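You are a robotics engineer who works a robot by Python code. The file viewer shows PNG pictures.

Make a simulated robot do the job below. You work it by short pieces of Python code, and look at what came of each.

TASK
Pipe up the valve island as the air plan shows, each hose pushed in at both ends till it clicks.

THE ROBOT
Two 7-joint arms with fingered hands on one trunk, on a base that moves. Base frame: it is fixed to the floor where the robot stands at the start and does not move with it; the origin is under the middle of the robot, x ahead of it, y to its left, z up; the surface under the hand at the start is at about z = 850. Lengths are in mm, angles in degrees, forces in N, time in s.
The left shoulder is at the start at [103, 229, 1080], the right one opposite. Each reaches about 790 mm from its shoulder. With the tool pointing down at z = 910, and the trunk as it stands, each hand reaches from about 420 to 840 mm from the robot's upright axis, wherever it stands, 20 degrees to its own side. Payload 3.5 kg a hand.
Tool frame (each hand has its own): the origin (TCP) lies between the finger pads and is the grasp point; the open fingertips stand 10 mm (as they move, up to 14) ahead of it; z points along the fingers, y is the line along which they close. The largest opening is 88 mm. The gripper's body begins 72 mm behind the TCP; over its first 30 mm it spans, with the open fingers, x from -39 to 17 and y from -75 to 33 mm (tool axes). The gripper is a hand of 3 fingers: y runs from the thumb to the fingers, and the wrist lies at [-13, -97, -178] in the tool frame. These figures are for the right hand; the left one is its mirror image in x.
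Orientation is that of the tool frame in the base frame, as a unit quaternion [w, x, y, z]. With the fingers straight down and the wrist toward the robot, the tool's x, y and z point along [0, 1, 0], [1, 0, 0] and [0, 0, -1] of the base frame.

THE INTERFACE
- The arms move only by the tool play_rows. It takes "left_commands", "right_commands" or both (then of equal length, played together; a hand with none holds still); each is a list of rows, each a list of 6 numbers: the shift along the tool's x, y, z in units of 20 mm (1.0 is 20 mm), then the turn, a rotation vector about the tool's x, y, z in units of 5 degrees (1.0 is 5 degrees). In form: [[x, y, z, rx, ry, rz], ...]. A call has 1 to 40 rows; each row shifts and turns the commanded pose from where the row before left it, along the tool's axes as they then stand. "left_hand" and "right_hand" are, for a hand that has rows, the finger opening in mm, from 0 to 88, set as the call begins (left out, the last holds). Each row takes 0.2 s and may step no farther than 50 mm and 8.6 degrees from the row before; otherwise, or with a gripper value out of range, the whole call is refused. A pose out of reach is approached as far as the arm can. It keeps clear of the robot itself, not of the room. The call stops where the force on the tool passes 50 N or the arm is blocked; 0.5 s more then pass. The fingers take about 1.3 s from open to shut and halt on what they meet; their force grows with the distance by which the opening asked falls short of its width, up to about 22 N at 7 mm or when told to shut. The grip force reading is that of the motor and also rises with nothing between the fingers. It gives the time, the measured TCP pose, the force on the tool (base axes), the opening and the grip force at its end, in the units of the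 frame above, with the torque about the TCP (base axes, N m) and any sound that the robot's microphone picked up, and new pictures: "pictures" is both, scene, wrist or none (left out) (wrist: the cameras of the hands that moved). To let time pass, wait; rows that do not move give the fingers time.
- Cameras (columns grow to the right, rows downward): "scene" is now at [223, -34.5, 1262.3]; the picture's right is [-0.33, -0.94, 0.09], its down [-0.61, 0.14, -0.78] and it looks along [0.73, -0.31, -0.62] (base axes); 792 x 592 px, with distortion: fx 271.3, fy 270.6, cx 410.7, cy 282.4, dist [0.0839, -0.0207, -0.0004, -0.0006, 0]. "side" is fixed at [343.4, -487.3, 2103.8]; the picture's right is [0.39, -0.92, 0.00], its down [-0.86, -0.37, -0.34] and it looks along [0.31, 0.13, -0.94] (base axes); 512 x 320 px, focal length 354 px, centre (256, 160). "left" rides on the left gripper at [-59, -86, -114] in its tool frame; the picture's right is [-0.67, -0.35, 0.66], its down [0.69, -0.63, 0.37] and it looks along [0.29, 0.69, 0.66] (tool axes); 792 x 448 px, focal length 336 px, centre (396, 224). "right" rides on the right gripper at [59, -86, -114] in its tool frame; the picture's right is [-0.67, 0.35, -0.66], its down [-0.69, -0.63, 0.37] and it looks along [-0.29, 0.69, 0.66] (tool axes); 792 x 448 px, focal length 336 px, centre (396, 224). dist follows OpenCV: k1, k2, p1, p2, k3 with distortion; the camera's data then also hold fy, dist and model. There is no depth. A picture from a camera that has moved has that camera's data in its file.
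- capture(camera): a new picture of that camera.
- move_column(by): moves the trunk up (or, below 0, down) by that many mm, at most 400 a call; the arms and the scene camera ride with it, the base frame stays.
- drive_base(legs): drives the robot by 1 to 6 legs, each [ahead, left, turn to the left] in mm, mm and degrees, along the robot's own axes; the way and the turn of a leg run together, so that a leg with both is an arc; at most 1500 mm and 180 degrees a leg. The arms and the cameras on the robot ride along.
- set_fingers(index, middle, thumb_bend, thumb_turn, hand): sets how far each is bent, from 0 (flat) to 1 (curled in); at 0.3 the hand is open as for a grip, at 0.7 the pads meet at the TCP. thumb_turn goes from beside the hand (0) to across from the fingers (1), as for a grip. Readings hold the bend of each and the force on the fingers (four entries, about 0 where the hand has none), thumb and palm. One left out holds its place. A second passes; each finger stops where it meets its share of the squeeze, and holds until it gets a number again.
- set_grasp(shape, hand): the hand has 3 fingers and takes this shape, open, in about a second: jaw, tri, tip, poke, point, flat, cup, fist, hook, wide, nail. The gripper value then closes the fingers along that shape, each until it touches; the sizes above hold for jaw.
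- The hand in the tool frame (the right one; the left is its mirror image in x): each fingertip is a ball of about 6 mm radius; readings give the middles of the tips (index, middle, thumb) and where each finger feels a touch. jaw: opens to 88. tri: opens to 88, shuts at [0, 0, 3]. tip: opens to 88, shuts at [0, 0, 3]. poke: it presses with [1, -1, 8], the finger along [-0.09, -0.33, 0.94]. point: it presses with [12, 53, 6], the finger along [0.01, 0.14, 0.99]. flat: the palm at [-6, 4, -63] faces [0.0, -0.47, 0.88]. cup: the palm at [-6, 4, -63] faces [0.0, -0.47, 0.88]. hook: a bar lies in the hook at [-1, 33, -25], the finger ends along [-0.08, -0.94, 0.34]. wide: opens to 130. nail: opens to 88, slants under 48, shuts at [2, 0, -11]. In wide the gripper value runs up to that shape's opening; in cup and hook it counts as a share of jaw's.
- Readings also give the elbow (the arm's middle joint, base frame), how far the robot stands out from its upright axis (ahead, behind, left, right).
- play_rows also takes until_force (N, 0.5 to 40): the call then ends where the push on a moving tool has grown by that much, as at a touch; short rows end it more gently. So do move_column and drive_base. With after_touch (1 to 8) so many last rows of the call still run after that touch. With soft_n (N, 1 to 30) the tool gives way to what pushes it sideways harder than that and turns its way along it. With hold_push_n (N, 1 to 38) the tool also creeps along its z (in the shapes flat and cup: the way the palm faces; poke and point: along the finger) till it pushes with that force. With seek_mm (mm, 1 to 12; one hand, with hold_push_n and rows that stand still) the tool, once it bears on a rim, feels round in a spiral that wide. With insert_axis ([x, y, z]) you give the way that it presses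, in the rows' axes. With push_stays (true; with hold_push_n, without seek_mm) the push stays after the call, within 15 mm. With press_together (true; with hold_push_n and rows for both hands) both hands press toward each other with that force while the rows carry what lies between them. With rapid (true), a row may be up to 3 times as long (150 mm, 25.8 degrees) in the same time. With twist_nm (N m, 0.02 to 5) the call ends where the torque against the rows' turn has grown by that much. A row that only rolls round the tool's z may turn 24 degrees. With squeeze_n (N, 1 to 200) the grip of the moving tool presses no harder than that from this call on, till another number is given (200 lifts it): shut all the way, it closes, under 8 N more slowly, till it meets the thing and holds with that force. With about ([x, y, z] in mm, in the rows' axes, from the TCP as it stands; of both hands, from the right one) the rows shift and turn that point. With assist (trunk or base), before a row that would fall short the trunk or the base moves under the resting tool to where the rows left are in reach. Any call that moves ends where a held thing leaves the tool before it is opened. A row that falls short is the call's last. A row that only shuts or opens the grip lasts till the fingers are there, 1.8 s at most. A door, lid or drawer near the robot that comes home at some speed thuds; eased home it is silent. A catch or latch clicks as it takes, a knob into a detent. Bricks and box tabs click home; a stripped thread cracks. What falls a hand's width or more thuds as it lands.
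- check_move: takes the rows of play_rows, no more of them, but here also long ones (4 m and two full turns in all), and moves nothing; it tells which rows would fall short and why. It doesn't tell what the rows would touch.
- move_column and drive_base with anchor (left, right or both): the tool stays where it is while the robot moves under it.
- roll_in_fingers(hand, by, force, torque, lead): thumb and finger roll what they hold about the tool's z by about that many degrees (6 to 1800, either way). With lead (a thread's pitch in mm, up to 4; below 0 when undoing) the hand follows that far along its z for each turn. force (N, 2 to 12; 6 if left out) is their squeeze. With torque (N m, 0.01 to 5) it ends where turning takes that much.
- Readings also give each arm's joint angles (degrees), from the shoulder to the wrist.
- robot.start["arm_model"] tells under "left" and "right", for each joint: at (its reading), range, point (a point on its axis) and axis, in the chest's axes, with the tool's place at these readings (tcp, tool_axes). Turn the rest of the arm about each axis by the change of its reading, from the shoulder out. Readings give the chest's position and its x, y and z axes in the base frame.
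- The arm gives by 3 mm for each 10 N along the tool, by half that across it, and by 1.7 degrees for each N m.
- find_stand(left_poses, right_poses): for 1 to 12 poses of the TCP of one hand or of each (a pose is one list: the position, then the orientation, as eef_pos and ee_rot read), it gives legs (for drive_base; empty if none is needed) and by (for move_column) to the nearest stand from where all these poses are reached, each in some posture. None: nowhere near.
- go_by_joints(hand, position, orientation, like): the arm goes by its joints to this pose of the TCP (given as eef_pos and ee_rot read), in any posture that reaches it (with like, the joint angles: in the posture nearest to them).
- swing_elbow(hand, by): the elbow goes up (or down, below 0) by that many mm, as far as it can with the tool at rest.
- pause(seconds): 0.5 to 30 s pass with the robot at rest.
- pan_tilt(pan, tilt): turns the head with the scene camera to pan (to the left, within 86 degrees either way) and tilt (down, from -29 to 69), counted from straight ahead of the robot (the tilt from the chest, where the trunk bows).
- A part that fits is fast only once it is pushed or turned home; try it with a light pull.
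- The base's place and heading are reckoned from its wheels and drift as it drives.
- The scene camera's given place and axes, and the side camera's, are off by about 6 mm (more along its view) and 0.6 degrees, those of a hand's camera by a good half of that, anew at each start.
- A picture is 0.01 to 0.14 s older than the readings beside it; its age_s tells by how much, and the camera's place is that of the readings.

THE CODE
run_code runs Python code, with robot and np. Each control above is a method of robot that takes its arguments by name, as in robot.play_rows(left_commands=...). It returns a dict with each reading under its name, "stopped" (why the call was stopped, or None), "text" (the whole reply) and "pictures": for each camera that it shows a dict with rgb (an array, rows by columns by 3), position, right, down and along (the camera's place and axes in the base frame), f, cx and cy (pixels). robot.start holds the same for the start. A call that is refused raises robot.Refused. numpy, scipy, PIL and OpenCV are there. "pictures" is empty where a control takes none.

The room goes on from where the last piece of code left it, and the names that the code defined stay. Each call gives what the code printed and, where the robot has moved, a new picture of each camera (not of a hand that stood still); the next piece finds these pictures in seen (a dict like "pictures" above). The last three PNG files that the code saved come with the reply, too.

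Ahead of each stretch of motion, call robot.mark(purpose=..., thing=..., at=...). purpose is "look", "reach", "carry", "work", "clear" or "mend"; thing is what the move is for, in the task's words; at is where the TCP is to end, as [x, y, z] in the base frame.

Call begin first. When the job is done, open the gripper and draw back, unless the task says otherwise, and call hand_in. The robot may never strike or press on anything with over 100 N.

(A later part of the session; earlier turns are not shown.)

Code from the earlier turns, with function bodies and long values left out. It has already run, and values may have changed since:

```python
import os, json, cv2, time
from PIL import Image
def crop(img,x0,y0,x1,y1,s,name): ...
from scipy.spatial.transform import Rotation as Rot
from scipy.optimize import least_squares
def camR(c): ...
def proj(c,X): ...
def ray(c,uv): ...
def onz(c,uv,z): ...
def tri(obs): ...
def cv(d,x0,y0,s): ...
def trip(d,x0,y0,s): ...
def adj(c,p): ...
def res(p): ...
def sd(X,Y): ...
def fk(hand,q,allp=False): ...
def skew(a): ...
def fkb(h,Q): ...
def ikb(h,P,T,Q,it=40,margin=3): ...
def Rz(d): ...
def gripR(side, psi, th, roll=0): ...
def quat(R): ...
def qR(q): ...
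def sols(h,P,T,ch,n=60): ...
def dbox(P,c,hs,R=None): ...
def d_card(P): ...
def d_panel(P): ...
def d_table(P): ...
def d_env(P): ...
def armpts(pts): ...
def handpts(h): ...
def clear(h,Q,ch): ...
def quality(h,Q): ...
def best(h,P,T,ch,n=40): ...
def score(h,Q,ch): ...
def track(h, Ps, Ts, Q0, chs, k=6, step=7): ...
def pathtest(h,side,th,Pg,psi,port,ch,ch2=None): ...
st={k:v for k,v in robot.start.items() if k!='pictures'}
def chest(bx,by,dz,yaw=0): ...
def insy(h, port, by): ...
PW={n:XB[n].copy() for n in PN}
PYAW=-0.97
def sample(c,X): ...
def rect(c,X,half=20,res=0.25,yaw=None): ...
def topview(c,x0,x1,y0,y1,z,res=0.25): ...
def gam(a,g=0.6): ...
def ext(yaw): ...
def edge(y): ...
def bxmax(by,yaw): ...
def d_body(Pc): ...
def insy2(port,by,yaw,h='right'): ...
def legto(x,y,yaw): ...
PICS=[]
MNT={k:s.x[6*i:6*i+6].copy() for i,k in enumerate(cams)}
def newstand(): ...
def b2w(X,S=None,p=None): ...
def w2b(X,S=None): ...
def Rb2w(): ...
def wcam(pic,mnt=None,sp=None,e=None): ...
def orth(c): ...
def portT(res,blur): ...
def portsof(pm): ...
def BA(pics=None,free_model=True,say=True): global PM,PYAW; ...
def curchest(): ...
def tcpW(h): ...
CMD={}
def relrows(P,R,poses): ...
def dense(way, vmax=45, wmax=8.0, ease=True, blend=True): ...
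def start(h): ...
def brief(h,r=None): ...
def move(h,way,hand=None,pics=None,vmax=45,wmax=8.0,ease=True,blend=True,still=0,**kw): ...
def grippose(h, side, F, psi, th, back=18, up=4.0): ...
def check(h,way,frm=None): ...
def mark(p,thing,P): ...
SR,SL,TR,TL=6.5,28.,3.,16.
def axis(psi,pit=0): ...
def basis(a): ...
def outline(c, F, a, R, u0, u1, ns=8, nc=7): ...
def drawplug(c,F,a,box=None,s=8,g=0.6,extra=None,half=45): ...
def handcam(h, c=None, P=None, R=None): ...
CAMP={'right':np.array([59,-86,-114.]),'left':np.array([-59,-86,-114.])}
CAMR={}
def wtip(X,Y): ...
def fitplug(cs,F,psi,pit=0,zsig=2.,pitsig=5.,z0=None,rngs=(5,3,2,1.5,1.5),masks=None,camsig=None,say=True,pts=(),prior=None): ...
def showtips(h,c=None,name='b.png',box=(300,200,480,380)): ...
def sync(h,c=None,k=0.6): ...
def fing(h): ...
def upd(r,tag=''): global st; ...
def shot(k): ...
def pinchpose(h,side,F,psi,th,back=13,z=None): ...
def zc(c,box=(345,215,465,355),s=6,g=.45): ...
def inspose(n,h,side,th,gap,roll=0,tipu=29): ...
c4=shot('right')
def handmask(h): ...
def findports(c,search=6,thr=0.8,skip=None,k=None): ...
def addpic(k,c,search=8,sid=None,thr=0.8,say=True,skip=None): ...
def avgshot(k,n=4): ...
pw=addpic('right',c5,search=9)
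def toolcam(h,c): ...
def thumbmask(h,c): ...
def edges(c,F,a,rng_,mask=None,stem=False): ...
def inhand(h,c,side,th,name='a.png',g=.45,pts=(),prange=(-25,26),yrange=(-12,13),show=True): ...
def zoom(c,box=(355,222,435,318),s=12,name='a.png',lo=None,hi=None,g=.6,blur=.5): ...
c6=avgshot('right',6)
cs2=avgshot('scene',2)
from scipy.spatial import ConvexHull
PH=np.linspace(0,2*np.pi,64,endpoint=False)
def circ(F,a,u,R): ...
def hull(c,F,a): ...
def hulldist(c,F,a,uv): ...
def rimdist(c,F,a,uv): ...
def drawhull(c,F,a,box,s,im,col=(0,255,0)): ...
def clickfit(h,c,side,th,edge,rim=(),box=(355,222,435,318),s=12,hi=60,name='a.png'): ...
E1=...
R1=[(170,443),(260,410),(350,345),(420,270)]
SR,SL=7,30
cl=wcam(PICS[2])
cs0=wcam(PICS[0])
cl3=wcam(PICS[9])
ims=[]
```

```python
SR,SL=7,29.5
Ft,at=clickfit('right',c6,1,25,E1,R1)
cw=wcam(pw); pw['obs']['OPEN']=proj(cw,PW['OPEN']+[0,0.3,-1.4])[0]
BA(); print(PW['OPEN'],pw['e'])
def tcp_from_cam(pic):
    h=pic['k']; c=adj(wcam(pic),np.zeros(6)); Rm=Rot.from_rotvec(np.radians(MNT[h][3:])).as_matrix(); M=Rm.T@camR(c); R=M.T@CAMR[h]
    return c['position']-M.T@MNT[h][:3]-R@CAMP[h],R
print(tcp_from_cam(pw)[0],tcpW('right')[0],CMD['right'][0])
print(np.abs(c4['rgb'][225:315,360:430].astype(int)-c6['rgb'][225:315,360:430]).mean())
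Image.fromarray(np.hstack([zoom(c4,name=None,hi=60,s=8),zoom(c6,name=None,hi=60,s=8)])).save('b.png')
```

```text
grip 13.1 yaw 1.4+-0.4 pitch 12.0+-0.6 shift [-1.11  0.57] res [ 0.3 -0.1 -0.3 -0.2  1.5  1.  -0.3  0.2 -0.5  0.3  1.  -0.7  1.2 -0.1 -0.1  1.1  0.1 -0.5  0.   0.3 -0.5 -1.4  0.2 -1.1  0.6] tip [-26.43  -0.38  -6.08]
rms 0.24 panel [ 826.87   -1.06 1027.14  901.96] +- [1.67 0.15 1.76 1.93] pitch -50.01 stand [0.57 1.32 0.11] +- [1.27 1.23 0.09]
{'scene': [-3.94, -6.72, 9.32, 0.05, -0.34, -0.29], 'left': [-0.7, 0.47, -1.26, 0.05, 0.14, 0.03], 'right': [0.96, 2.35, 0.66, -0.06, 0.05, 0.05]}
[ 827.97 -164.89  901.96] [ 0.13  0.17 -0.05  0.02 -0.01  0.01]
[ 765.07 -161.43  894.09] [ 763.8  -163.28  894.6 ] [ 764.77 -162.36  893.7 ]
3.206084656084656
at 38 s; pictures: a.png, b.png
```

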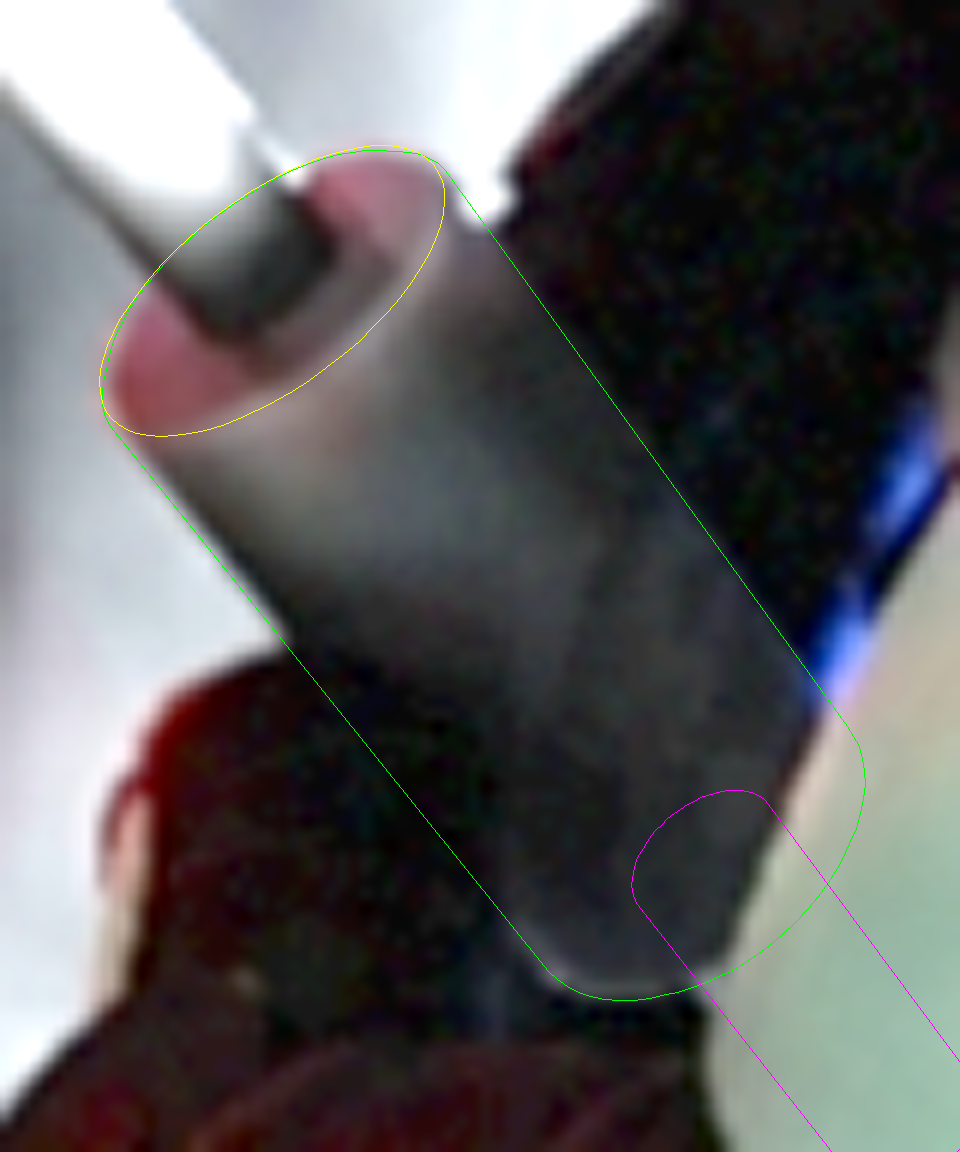

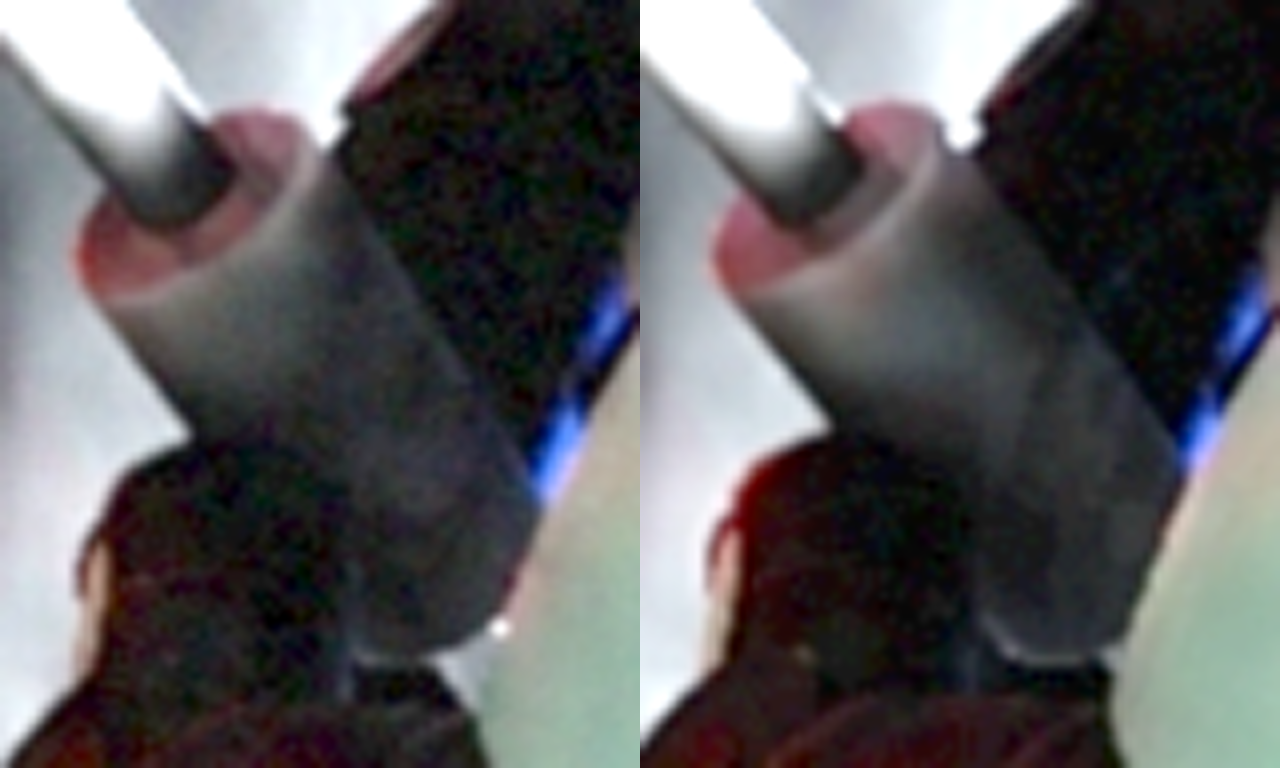

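```python
CMD['right']=(0.6*tcp_from_cam(pw)[0]+0.2*tcpW('right')[0]+0.2*CMD['right'][0],CMD['right'][1])
def aim(n,h,Ft,at,gap,R,dy=0,dz=0):
    return PW[n]+Rz(PYAW)@[-gap,dy,dz]-R@(Ft+TL*at),R
Rn=gripR(1,PYAW-1.2,15)
Pn,_=aim('OPEN','right',Ft,at,9,Rn,dz=-1)
r=move('right',[(Pn,Rn)],hand=0,vmax=14,wmax=4); fing('right')
c7=avgshot('right',3); zoom(c7,hi=60)
```

```text
right t=39.5 P=[ 794.9 -164.9  889.2] F=[0.5 0.  0.4] M=[-0.03 -0.01  0.01] w=0.0 g=15.1 q=[ 59  85 -79  85 140 -34 -68] el=[ 542. -405. 1198.] err=[-0.1 -1.5  1. ] 0.6deg
   right_touch : [None, [-5.4, 3.1, -25.4], [3.5, -2.6, -12.3]]
   right joints allow a turn about the tool's z of : [20.0, -200.0]
  tips [[5.0, 2.0, -11.9], [-7.4, -2.5, -50.6], [2.6, -6.6, -13.9]] ff [0.0, 4.4, 0.1, 0.0, 11.9, 0.0] touch [None, [-5.4, 3.1, -25.4], [3.5, -2.6, -12.3]]
at 40 s; pictures: scene, right, side, a.png
```

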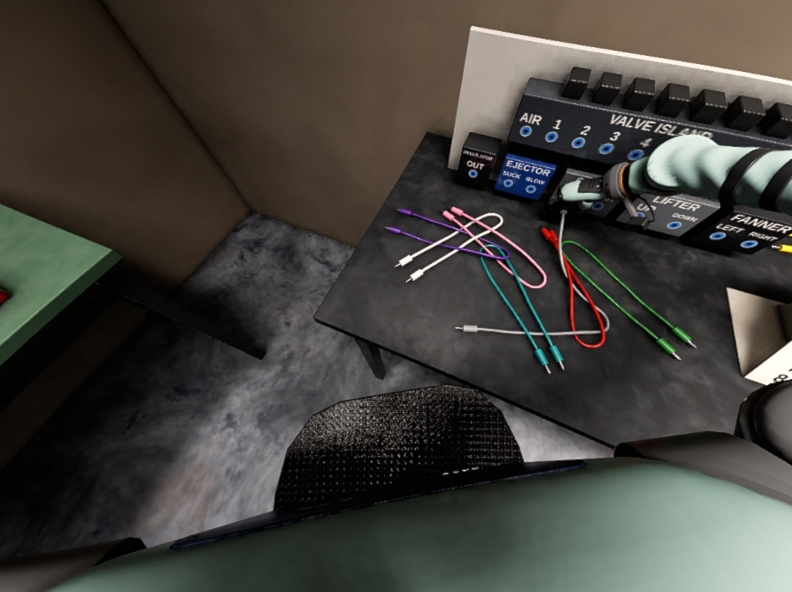

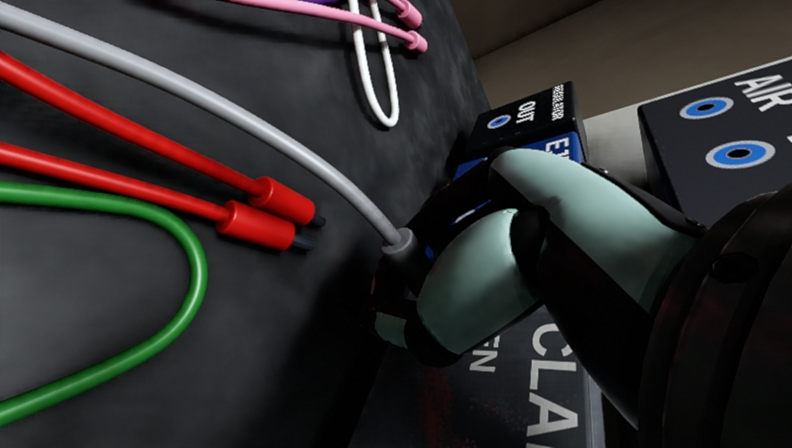

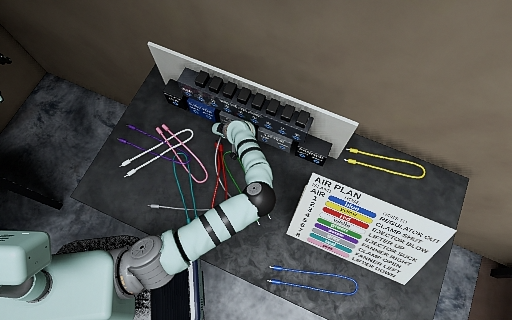

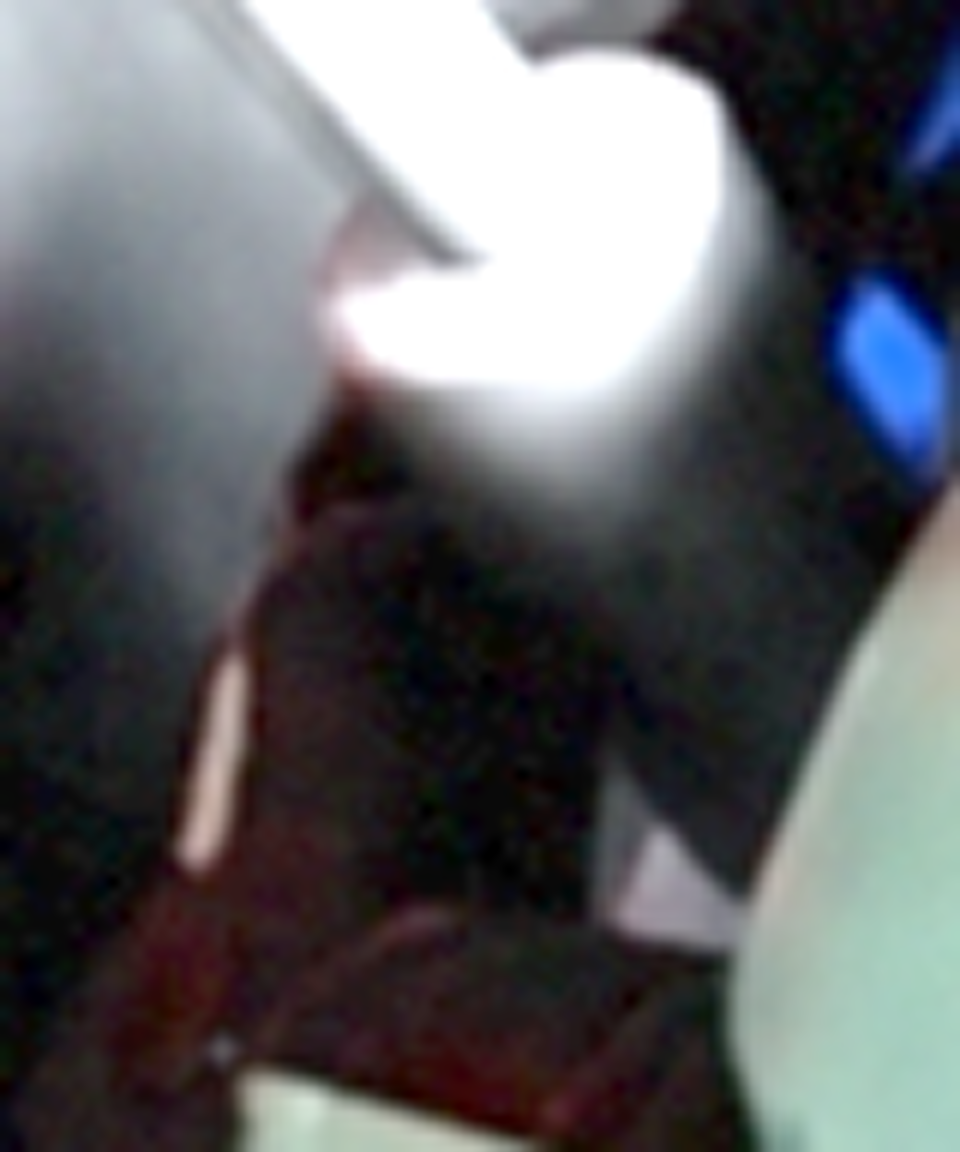

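```python
r=upd(robot.pause(seconds=0.5)); brief('right',r); fing('right')
c8=avgshot('right',4)
Image.fromarray(np.hstack([zoom(c7,(360,212,460,330),8,None,hi=130,g=.55),zoom(c8,(360,212,460,330),8,None,hi=130,g=.55)])).save('a.png')
zoom(avgshot('scene',2),(530,170,600,230),14,'b.png',hi=200)
```

```text
right t=42.9 P=[ 794.8 -165.   889. ] F=[ 0.  -1.1 -0.3] M=[ 0.02 -0.05  0.01] w=0.0 g=15.3 q=[ 59  85 -79  85 140 -34 -68] el=[ 542. -405. 1198.] err=[-0.2 -1.6  0.8] 0.7deg
   left_mean force : [-0.43, 0.35, 0.46]
   right_mean force : [-0.22, -0.23, -0.79]
   right_touch : [None, [-6.9, 2.2, -26.1], None]
  tips [[3.1, 2.5, -9.9], [-7.1, -2.5, -48.3], [1.5, -4.6, -11.0]] ff [0.0, 5.0, 0.0, 0.0, 0.0, 0.0] touch [None, [-6.9, 2.2, -26.1], None]
at 45 s; pictures: scene, side, a.png, b.png
```

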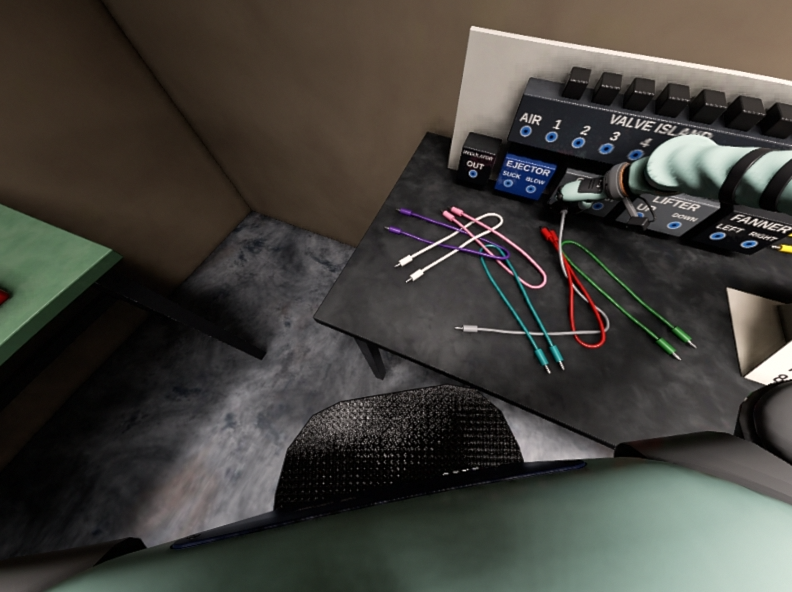

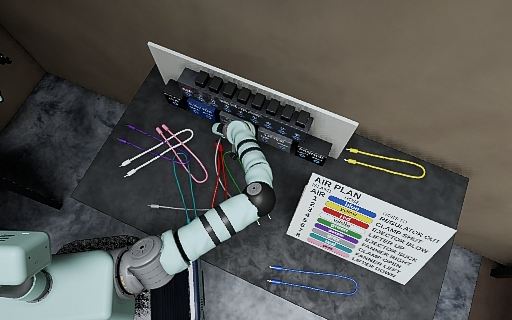

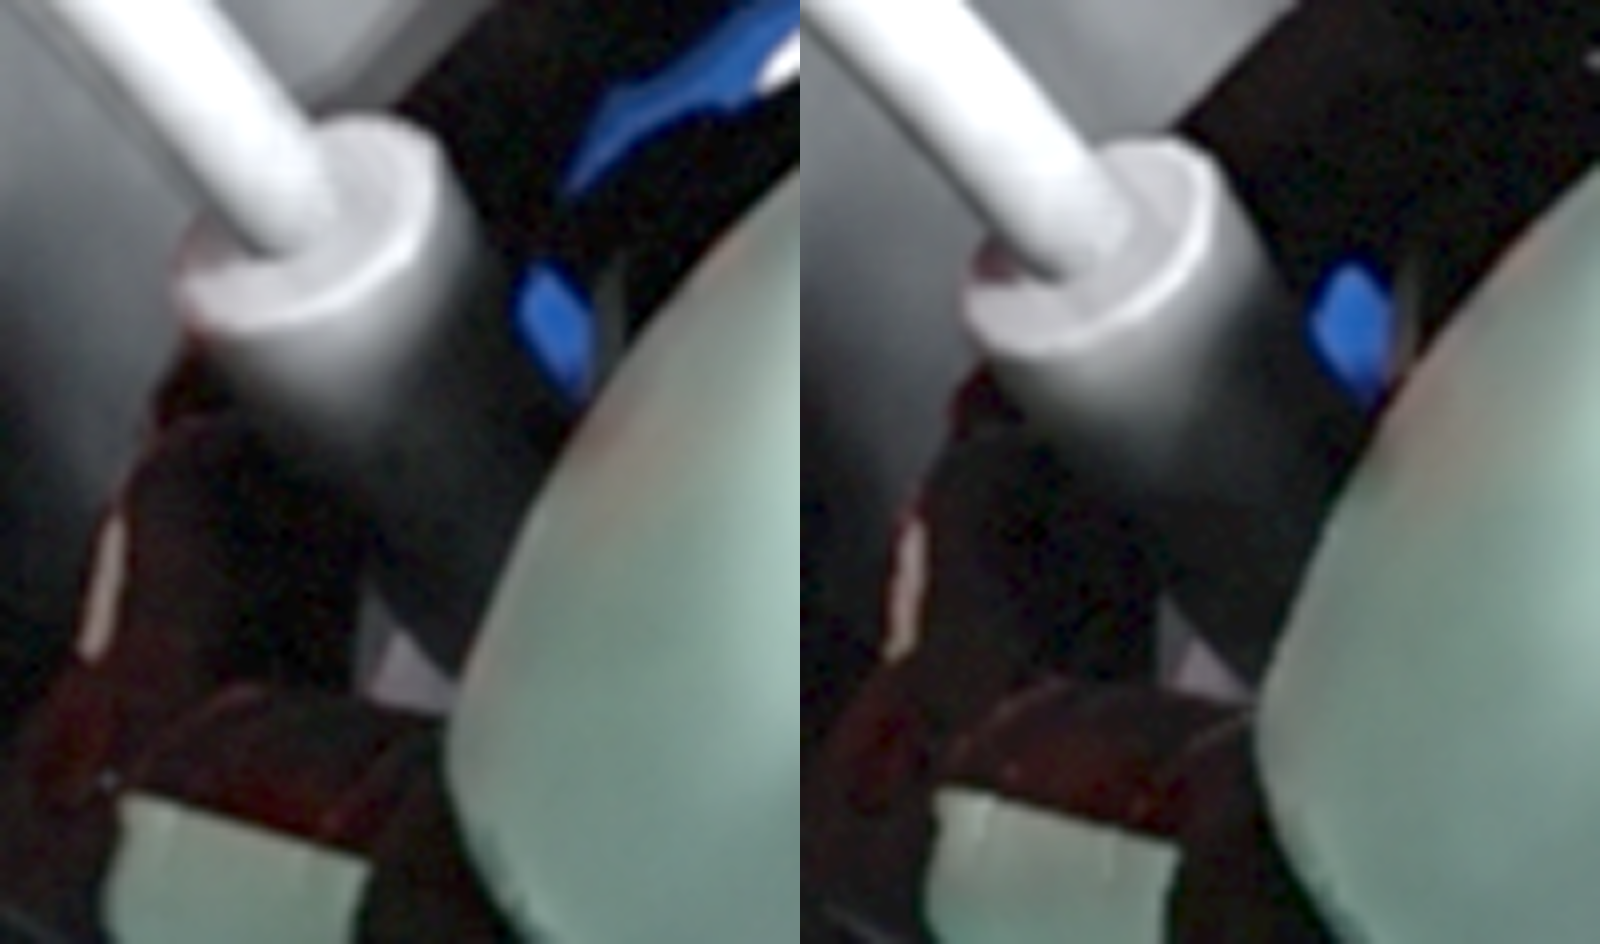

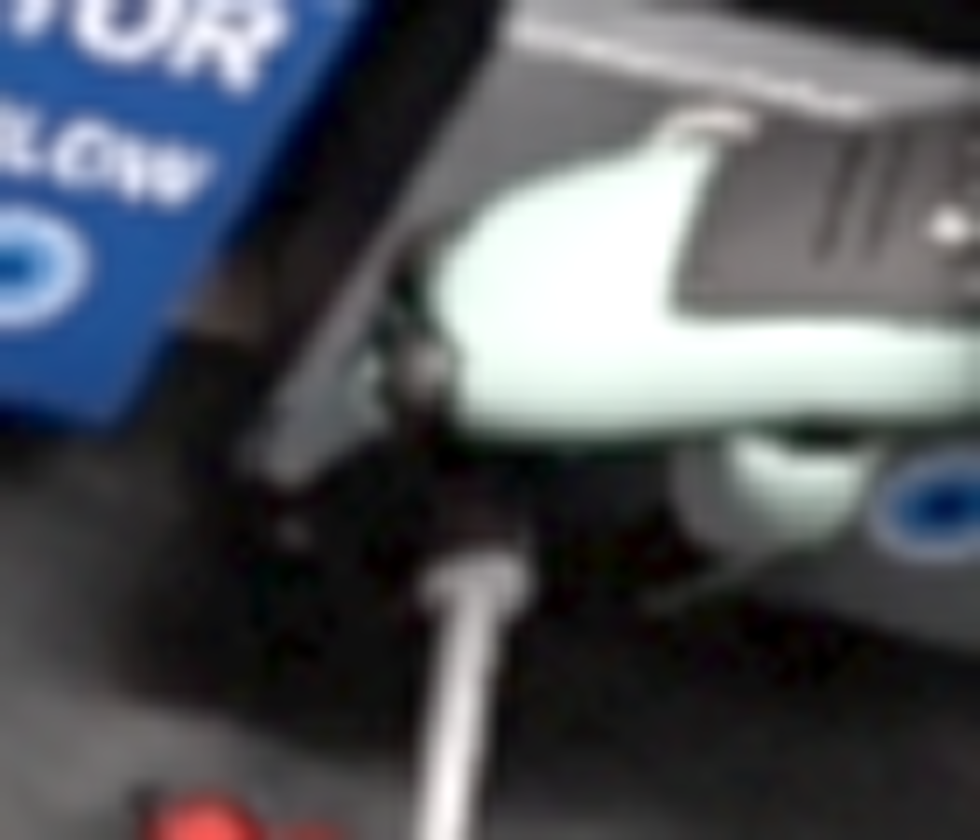

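```python
c9=avgshot('right',6)
BOX=(368,218,448,314)
zoom(c9,BOX,12,'a.png',hi=45,g=.7); zoom(c9,BOX,12,'b.png',hi=170,g=.7)
print(np.abs(c9['rgb'][218:314,368:448].astype(int)-c8['rgb'][218:314,368:448]).mean())
pw=addpic('right',c9)
```

```text
3.5395399305555557
right 3 ports; offset [-0.  -2.  -0.3] spread [0.  0.5 0.2] ncc 0.91 {'AIR': ([-2.0, -0.4], 0.93, 1.0), '1': ([-1.8, -0.3], 0.91, 1.0), 'OUT': ([-2.6, -0.1], 0.91, 1.0)}
at 48 s; pictures: a.png, b.png
```

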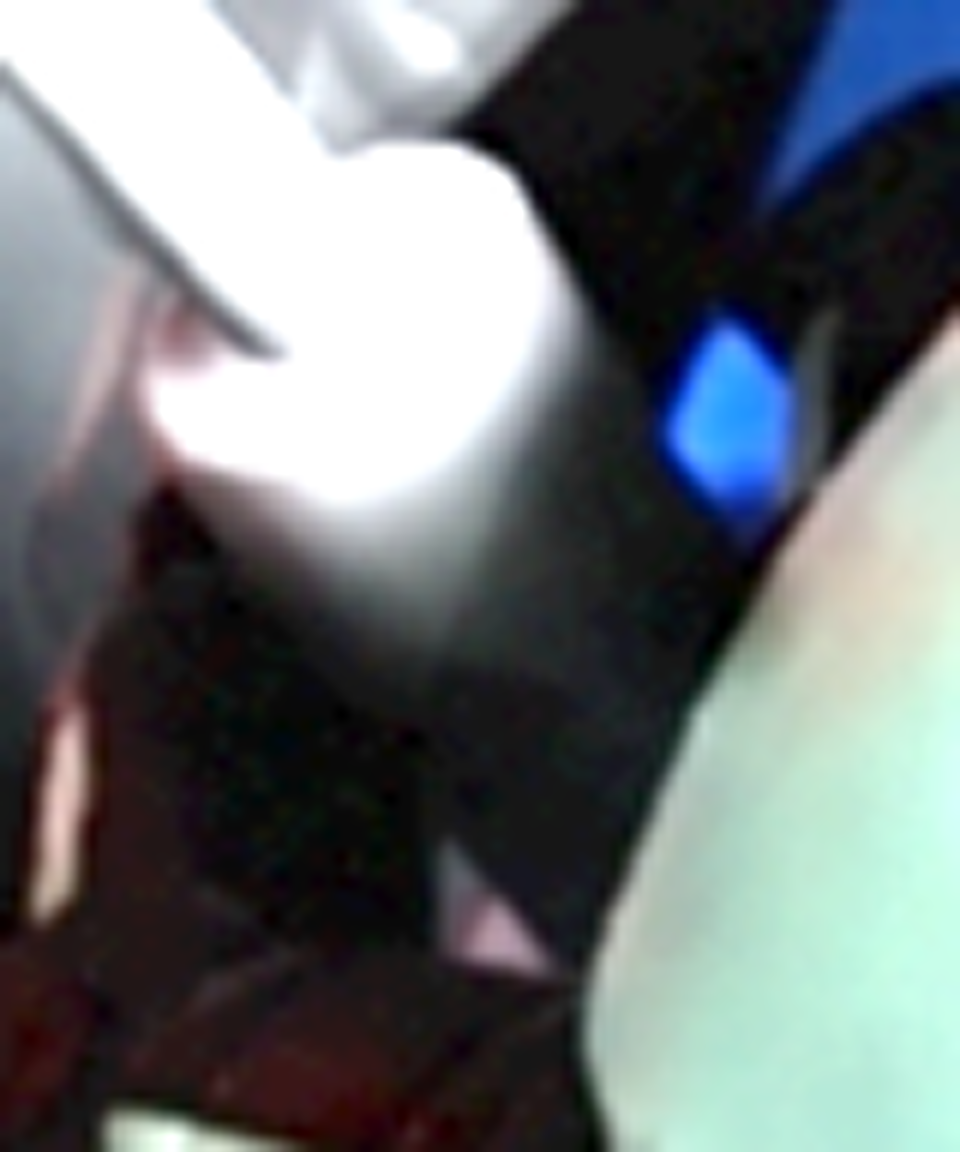

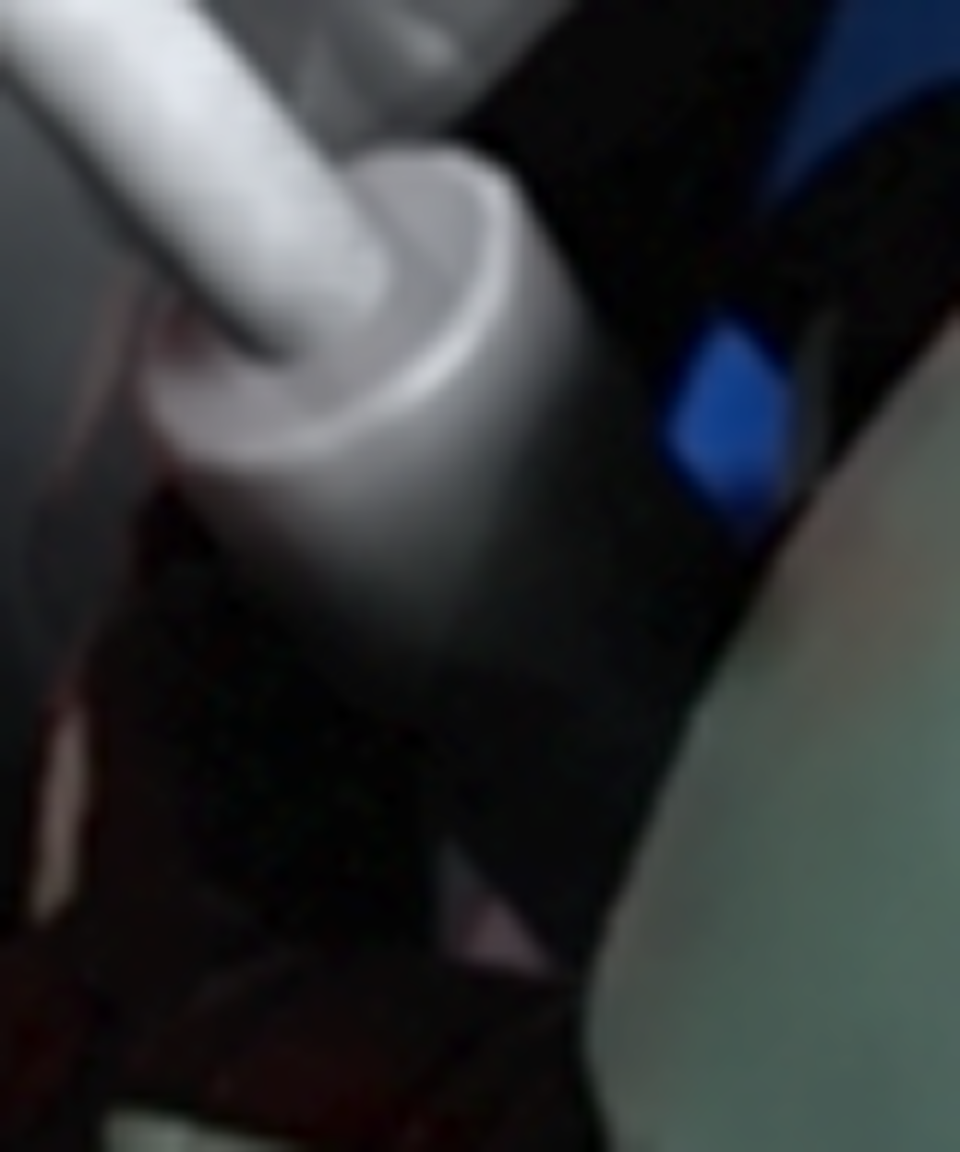

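```python
SHIFT={'right':np.array([-1.1,0.6]),'left':np.array([0.,0.])}
def dline(P,F,a): d=np.array(P)-F; return np.linalg.norm(d-(d@a)*a)
def cagefit(h,c,side,edge,rim=(),box=None,s=12,hi=110,name='a.png',th=25,cons=True):
    box=box or BOX; G=gripR(side,0,th); ct=handcam(h,c,np.zeros(3),G); t=st.get(h+'_touch'); tips=np.array(st[h+'_fingertips'])@G.T
    e=np.array(edge)/s+box[:2]; rm=np.array(rim).reshape(-1,2)/s+box[:2]
    def f(x):
        a=axis(x[3],x[4]); r=[hulldist(ct,x[:3],a,e+x[5:])/.4,rimdist(ct,x[:3],a,rm+x[5:])/.5 if len(rm) else [],(x[5:]-SHIFT[h])/.7]
        if cons: r.append([(dline(G@t[1],x[:3],a)-6.7)/.6 if t and t[1] else 0,(dline(tips[0],x[:3],a)-12)/1.,(dline(tips[2],x[:3],a)-12)/1.])
        return np.concatenate(r)
    o=least_squares(f,np.r_[G@[-2,-1,-21]+[13,0,0],0,0,SHIFT[h]]); x=o.x; a=axis(x[3],x[4]); sd_=np.sqrt(np.diag(np.linalg.inv(o.jac.T@o.jac)))
    print('front',G.T@x[:3],'+-',sd_[:3],'yaw %.1f+-%.1f theta %.1f+-%.1f'%(x[3],sd_[3],th-x[4],sd_[4]),'shift',x[5:],'tip',G.T@(x[:3]+TL*a)); print('  res',o.fun.round(1),'dists',[round(dline(p,x[:3],a),1) for p in [tips[0],tips[2]]+([G@t[1]] if t and t[1] else [])])
    ct['cx']-=x[5]; ct['cy']-=x[6]
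    Image.fromarray(drawhull(ct,x[:3],a,box,s,zoom(c,box,s,None,hi=hi,g=.5))).save(name); return G.T@x[:3],G.T@a
E2=[(140,385),(163,310),(345,158),(420,142),(480,155),(518,190),(580,290),(665,432),(725,520),(163,465),(450,838),(505,900),(553,968)]; R2=[(200,452),(270,455),(350,425),(430,368),(490,280),(502,215)]
cagefit('right',c9,1,E2,R2,cons=False)
Ft,at=cagefit('right',c9,1,E2,R2)
BA(); print(PW['OPEN'],pw['e']); print(tcp_from_cam(pw)[0],tcpW('right')[0],CMD['right'][0])
P,R=tcp_from_cam(pw); print('tip world',P+R@(Ft+TL*at)-PW['OPEN'],'axis',R@at)
```

```text
front [-12.32   0.32 -16.28] +- [0.61 0.83 0.75] yaw 5.1+-0.6 theta 17.4+-0.7 shift [-1.1  0.6] tip [-27.53   1.72 -11.53]
  res [-1.  -1.  -0.1  1.   0.8  1.   0.4 -1.  -0.6  1.3  0.6 -0.7 -0.  -0.4  0.4  0.3  0.3 -0.7 -1.1 -0.   0. ] dists [np.float64(11.2), np.float64(9.9), np.float64(8.2)]
front [-12.2   -0.38 -17.45] +- [0.49 0.65 0.49] yaw 4.7+-0.6 theta 16.7+-0.6 shift [-0.51  0.32] tip [-27.48   0.92 -12.88]
  res [-1.1 -0.9  0.   1.1  0.6  0.8  0.1 -1.5 -1.2  0.8  0.5 -0.8 -0.1 -0.7  0.3  0.4  0.5 -0.5 -1.1  0.8 -0.4  1.3  0.3 -1.4] dists [np.float64(12.3), np.float64(10.6), np.float64(7.5)]
rms 0.24 panel [ 827.08   -1.07 1027.08  901.9 ] +- [1.44 0.14 1.63 1.75] pitch -50.01 stand [0.47 1.13 0.12] +- [1.22 1.21 0.09]
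{'scene': [-3.74, -6.93, 9.61, 0.04, -0.35, -0.31], 'left': [-0.55, 0.16, -1.09, 0.04, 0.14, 0.02], 'right': [1.1, 2.35, 1.01, -0.05, 0.03, 0.04]}
[ 828.2  -165.27  901.9 ] [ 0.17 -0.5   0.49 -0.07 -0.04  0.  ]
[ 795.39 -163.74  888.01] [ 794.73 -165.09  889.  ] [ 795.05 -163.4   888.25]
tip world [-9.76  1.46  5.88] axis [ 1.    0.04 -0.02]
at 48 s; pictures: a.png
```

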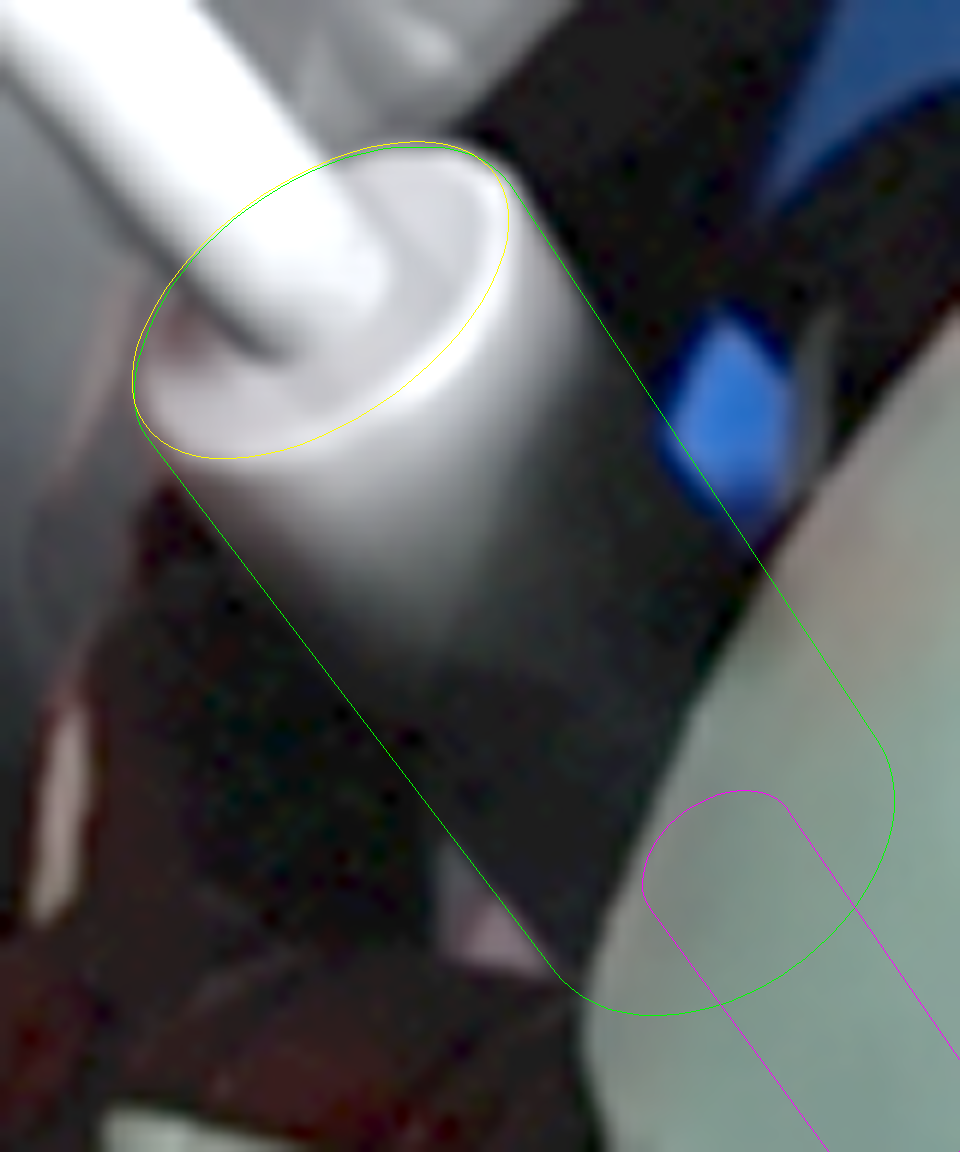

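```python
CMD['right']=(0.6*tcp_from_cam(pw)[0]+0.2*tcpW('right')[0]+0.2*CMD['right'][0],Rot.from_matrix([tcp_from_cam(pw)[1],tcpW('right')[1],CMD['right'][1]]).mean().as_matrix())
Rn=gripR(1,PYAW-4.5,19)
mark('work','grey hose into CLAMP OPEN',aim('OPEN','right',Ft,at,-16,Rn)[0])
r=move('right',[aim('OPEN','right',Ft,at,4,Rn)],vmax=5,wmax=2.5)
r=move('right',[aim('OPEN','right',Ft,at,-12,Rn)],vmax=1.5,ease=False,until_force=3); fing('right')
def tipstate(n,h):
    P,R=tcpW(h); d=Rz(-PYAW)@(P+R@(Ft+TL*at)-PW[n]); print('  tip rel port',d.round(1)); return d
tipstate('OPEN','right')
c10=avgshot('right',2); Image.fromarray(np.hstack([zoom(c9,BOX,8,None,hi=110,g=.5),zoom(c10,BOX,8,None,hi=110,g=.5)])).save('a.png')
```

```text
right t=49.6 P=[ 802.  -164.6  883.1] F=[-0.1  0.1 -0.5] M=[ 0.   -0.06  0.03] w=0.0 g=10.3 q=[ 60  84 -82  87 133 -26 -65] el=[ 545. -408. 1200.] err=[-0.4 -0.6  2.3] 0.1deg
   right_touch : [None, [-6.2, 1.3, -25.6], None]
   right joints allow a turn about the tool's z of : [10.0, -210.0]
right t=52.4 P=[ 817.5 -164.5  883.1] F=[-2.5 -1.5 -0.8] M=[ 0.01 -0.05  0.01] w=0.0 g=22.0 q=[ 59  82 -80  82 136 -30 -67] el=[ 550. -400. 1192.] err=[-0.9 -0.2  2.3] 0.1deg
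   right_touch : [None, [-6.3, 0.9, -25.9], None]
   right joints allow a turn about the tool's z of : [20.0, -210.0]
  tips [[4.2, 2.0, -10.6], [-7.1, -2.5, -48.3], [1.6, -5.3, -10.4]] ff [0.1, 2.3, 0.0, 0.1, 0.0, 0.0] touch [None, [-6.3, 0.9, -25.9], None]
  tip rel port [11.1 -0.3  2.3]
at 52 s; pictures: scene, right, side, a.png
```

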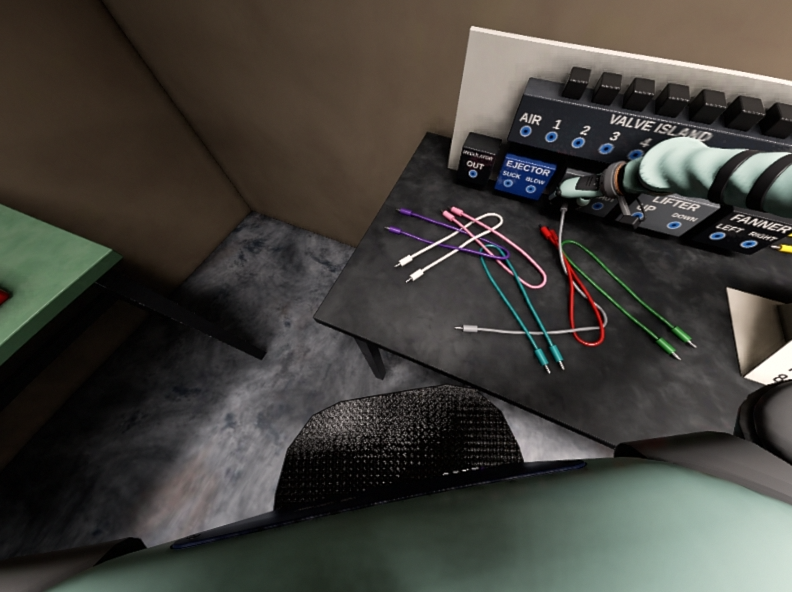

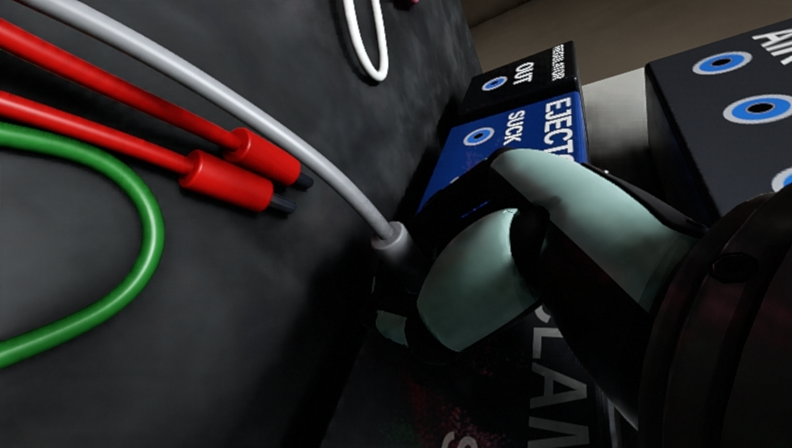

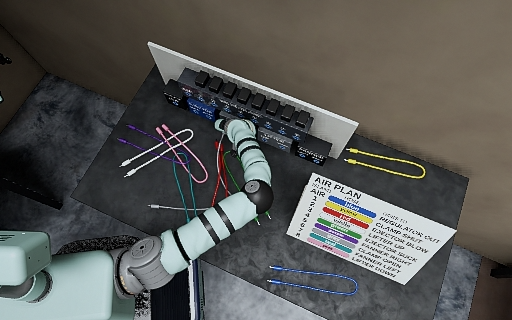

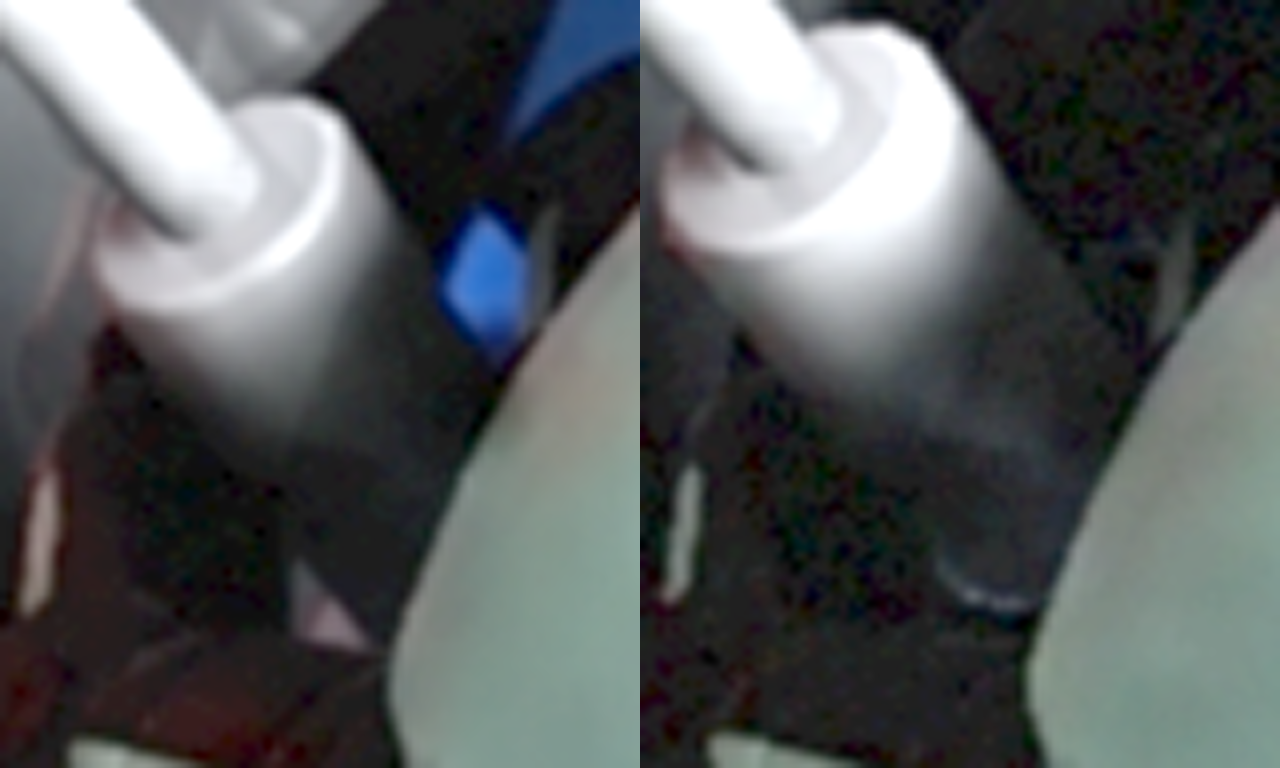

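```python
c10=avgshot('right',5); BOX2=(362,212,442,308)
zoom(c10,BOX2,12,'a.png',hi=60,g=.6)
pw=addpic('right',c10); BA(); print(PW['OPEN'],pw['e']); print(tcp_from_cam(pw)[0],tcpW('right')[0],CMD['right'][0])
crop(gam(c10['rgb'],.4),330,200,560,448,5,'b.png')
```

```text
right 4 ports; offset [-0.  -0.3  1.4] spread [0.  0.5 0.1] ncc 0.9 {'AIR': ([-0.1, 1.4], 0.92, 1.0), '1': ([0.0, 1.3], 0.92, 0.89), 'OUT': ([-0.7, 1.5], 0.9, 1.0), 'SUCK': ([-0.4, 1.6], 0.95, 1.0)}
rms 0.24 panel [ 826.78   -1.07 1027.34  902.24] +- [1.37 0.14 1.59 1.69] pitch -49.97 stand [0.34 0.99 0.13] +- [1.21 1.2  0.09]
{'scene': [-3.67, -7.13, 9.66, 0.05, -0.35, -0.31], 'left': [-0.5, 0.1, -1.1, 0.04, 0.14, 0.02], 'right': [1.0, 2.27, 1.09, -0.06, 0.04, 0.04]}
[ 827.9  -165.25  902.24] [-0.59  0.08  0.35 -0.04  0.08 -0.02]
[ 818.32 -164.79  882.05] [ 817.41 -164.61  883.1 ] [ 818.42 -164.3   880.78]
at 52 s; pictures: a.png, b.png
```

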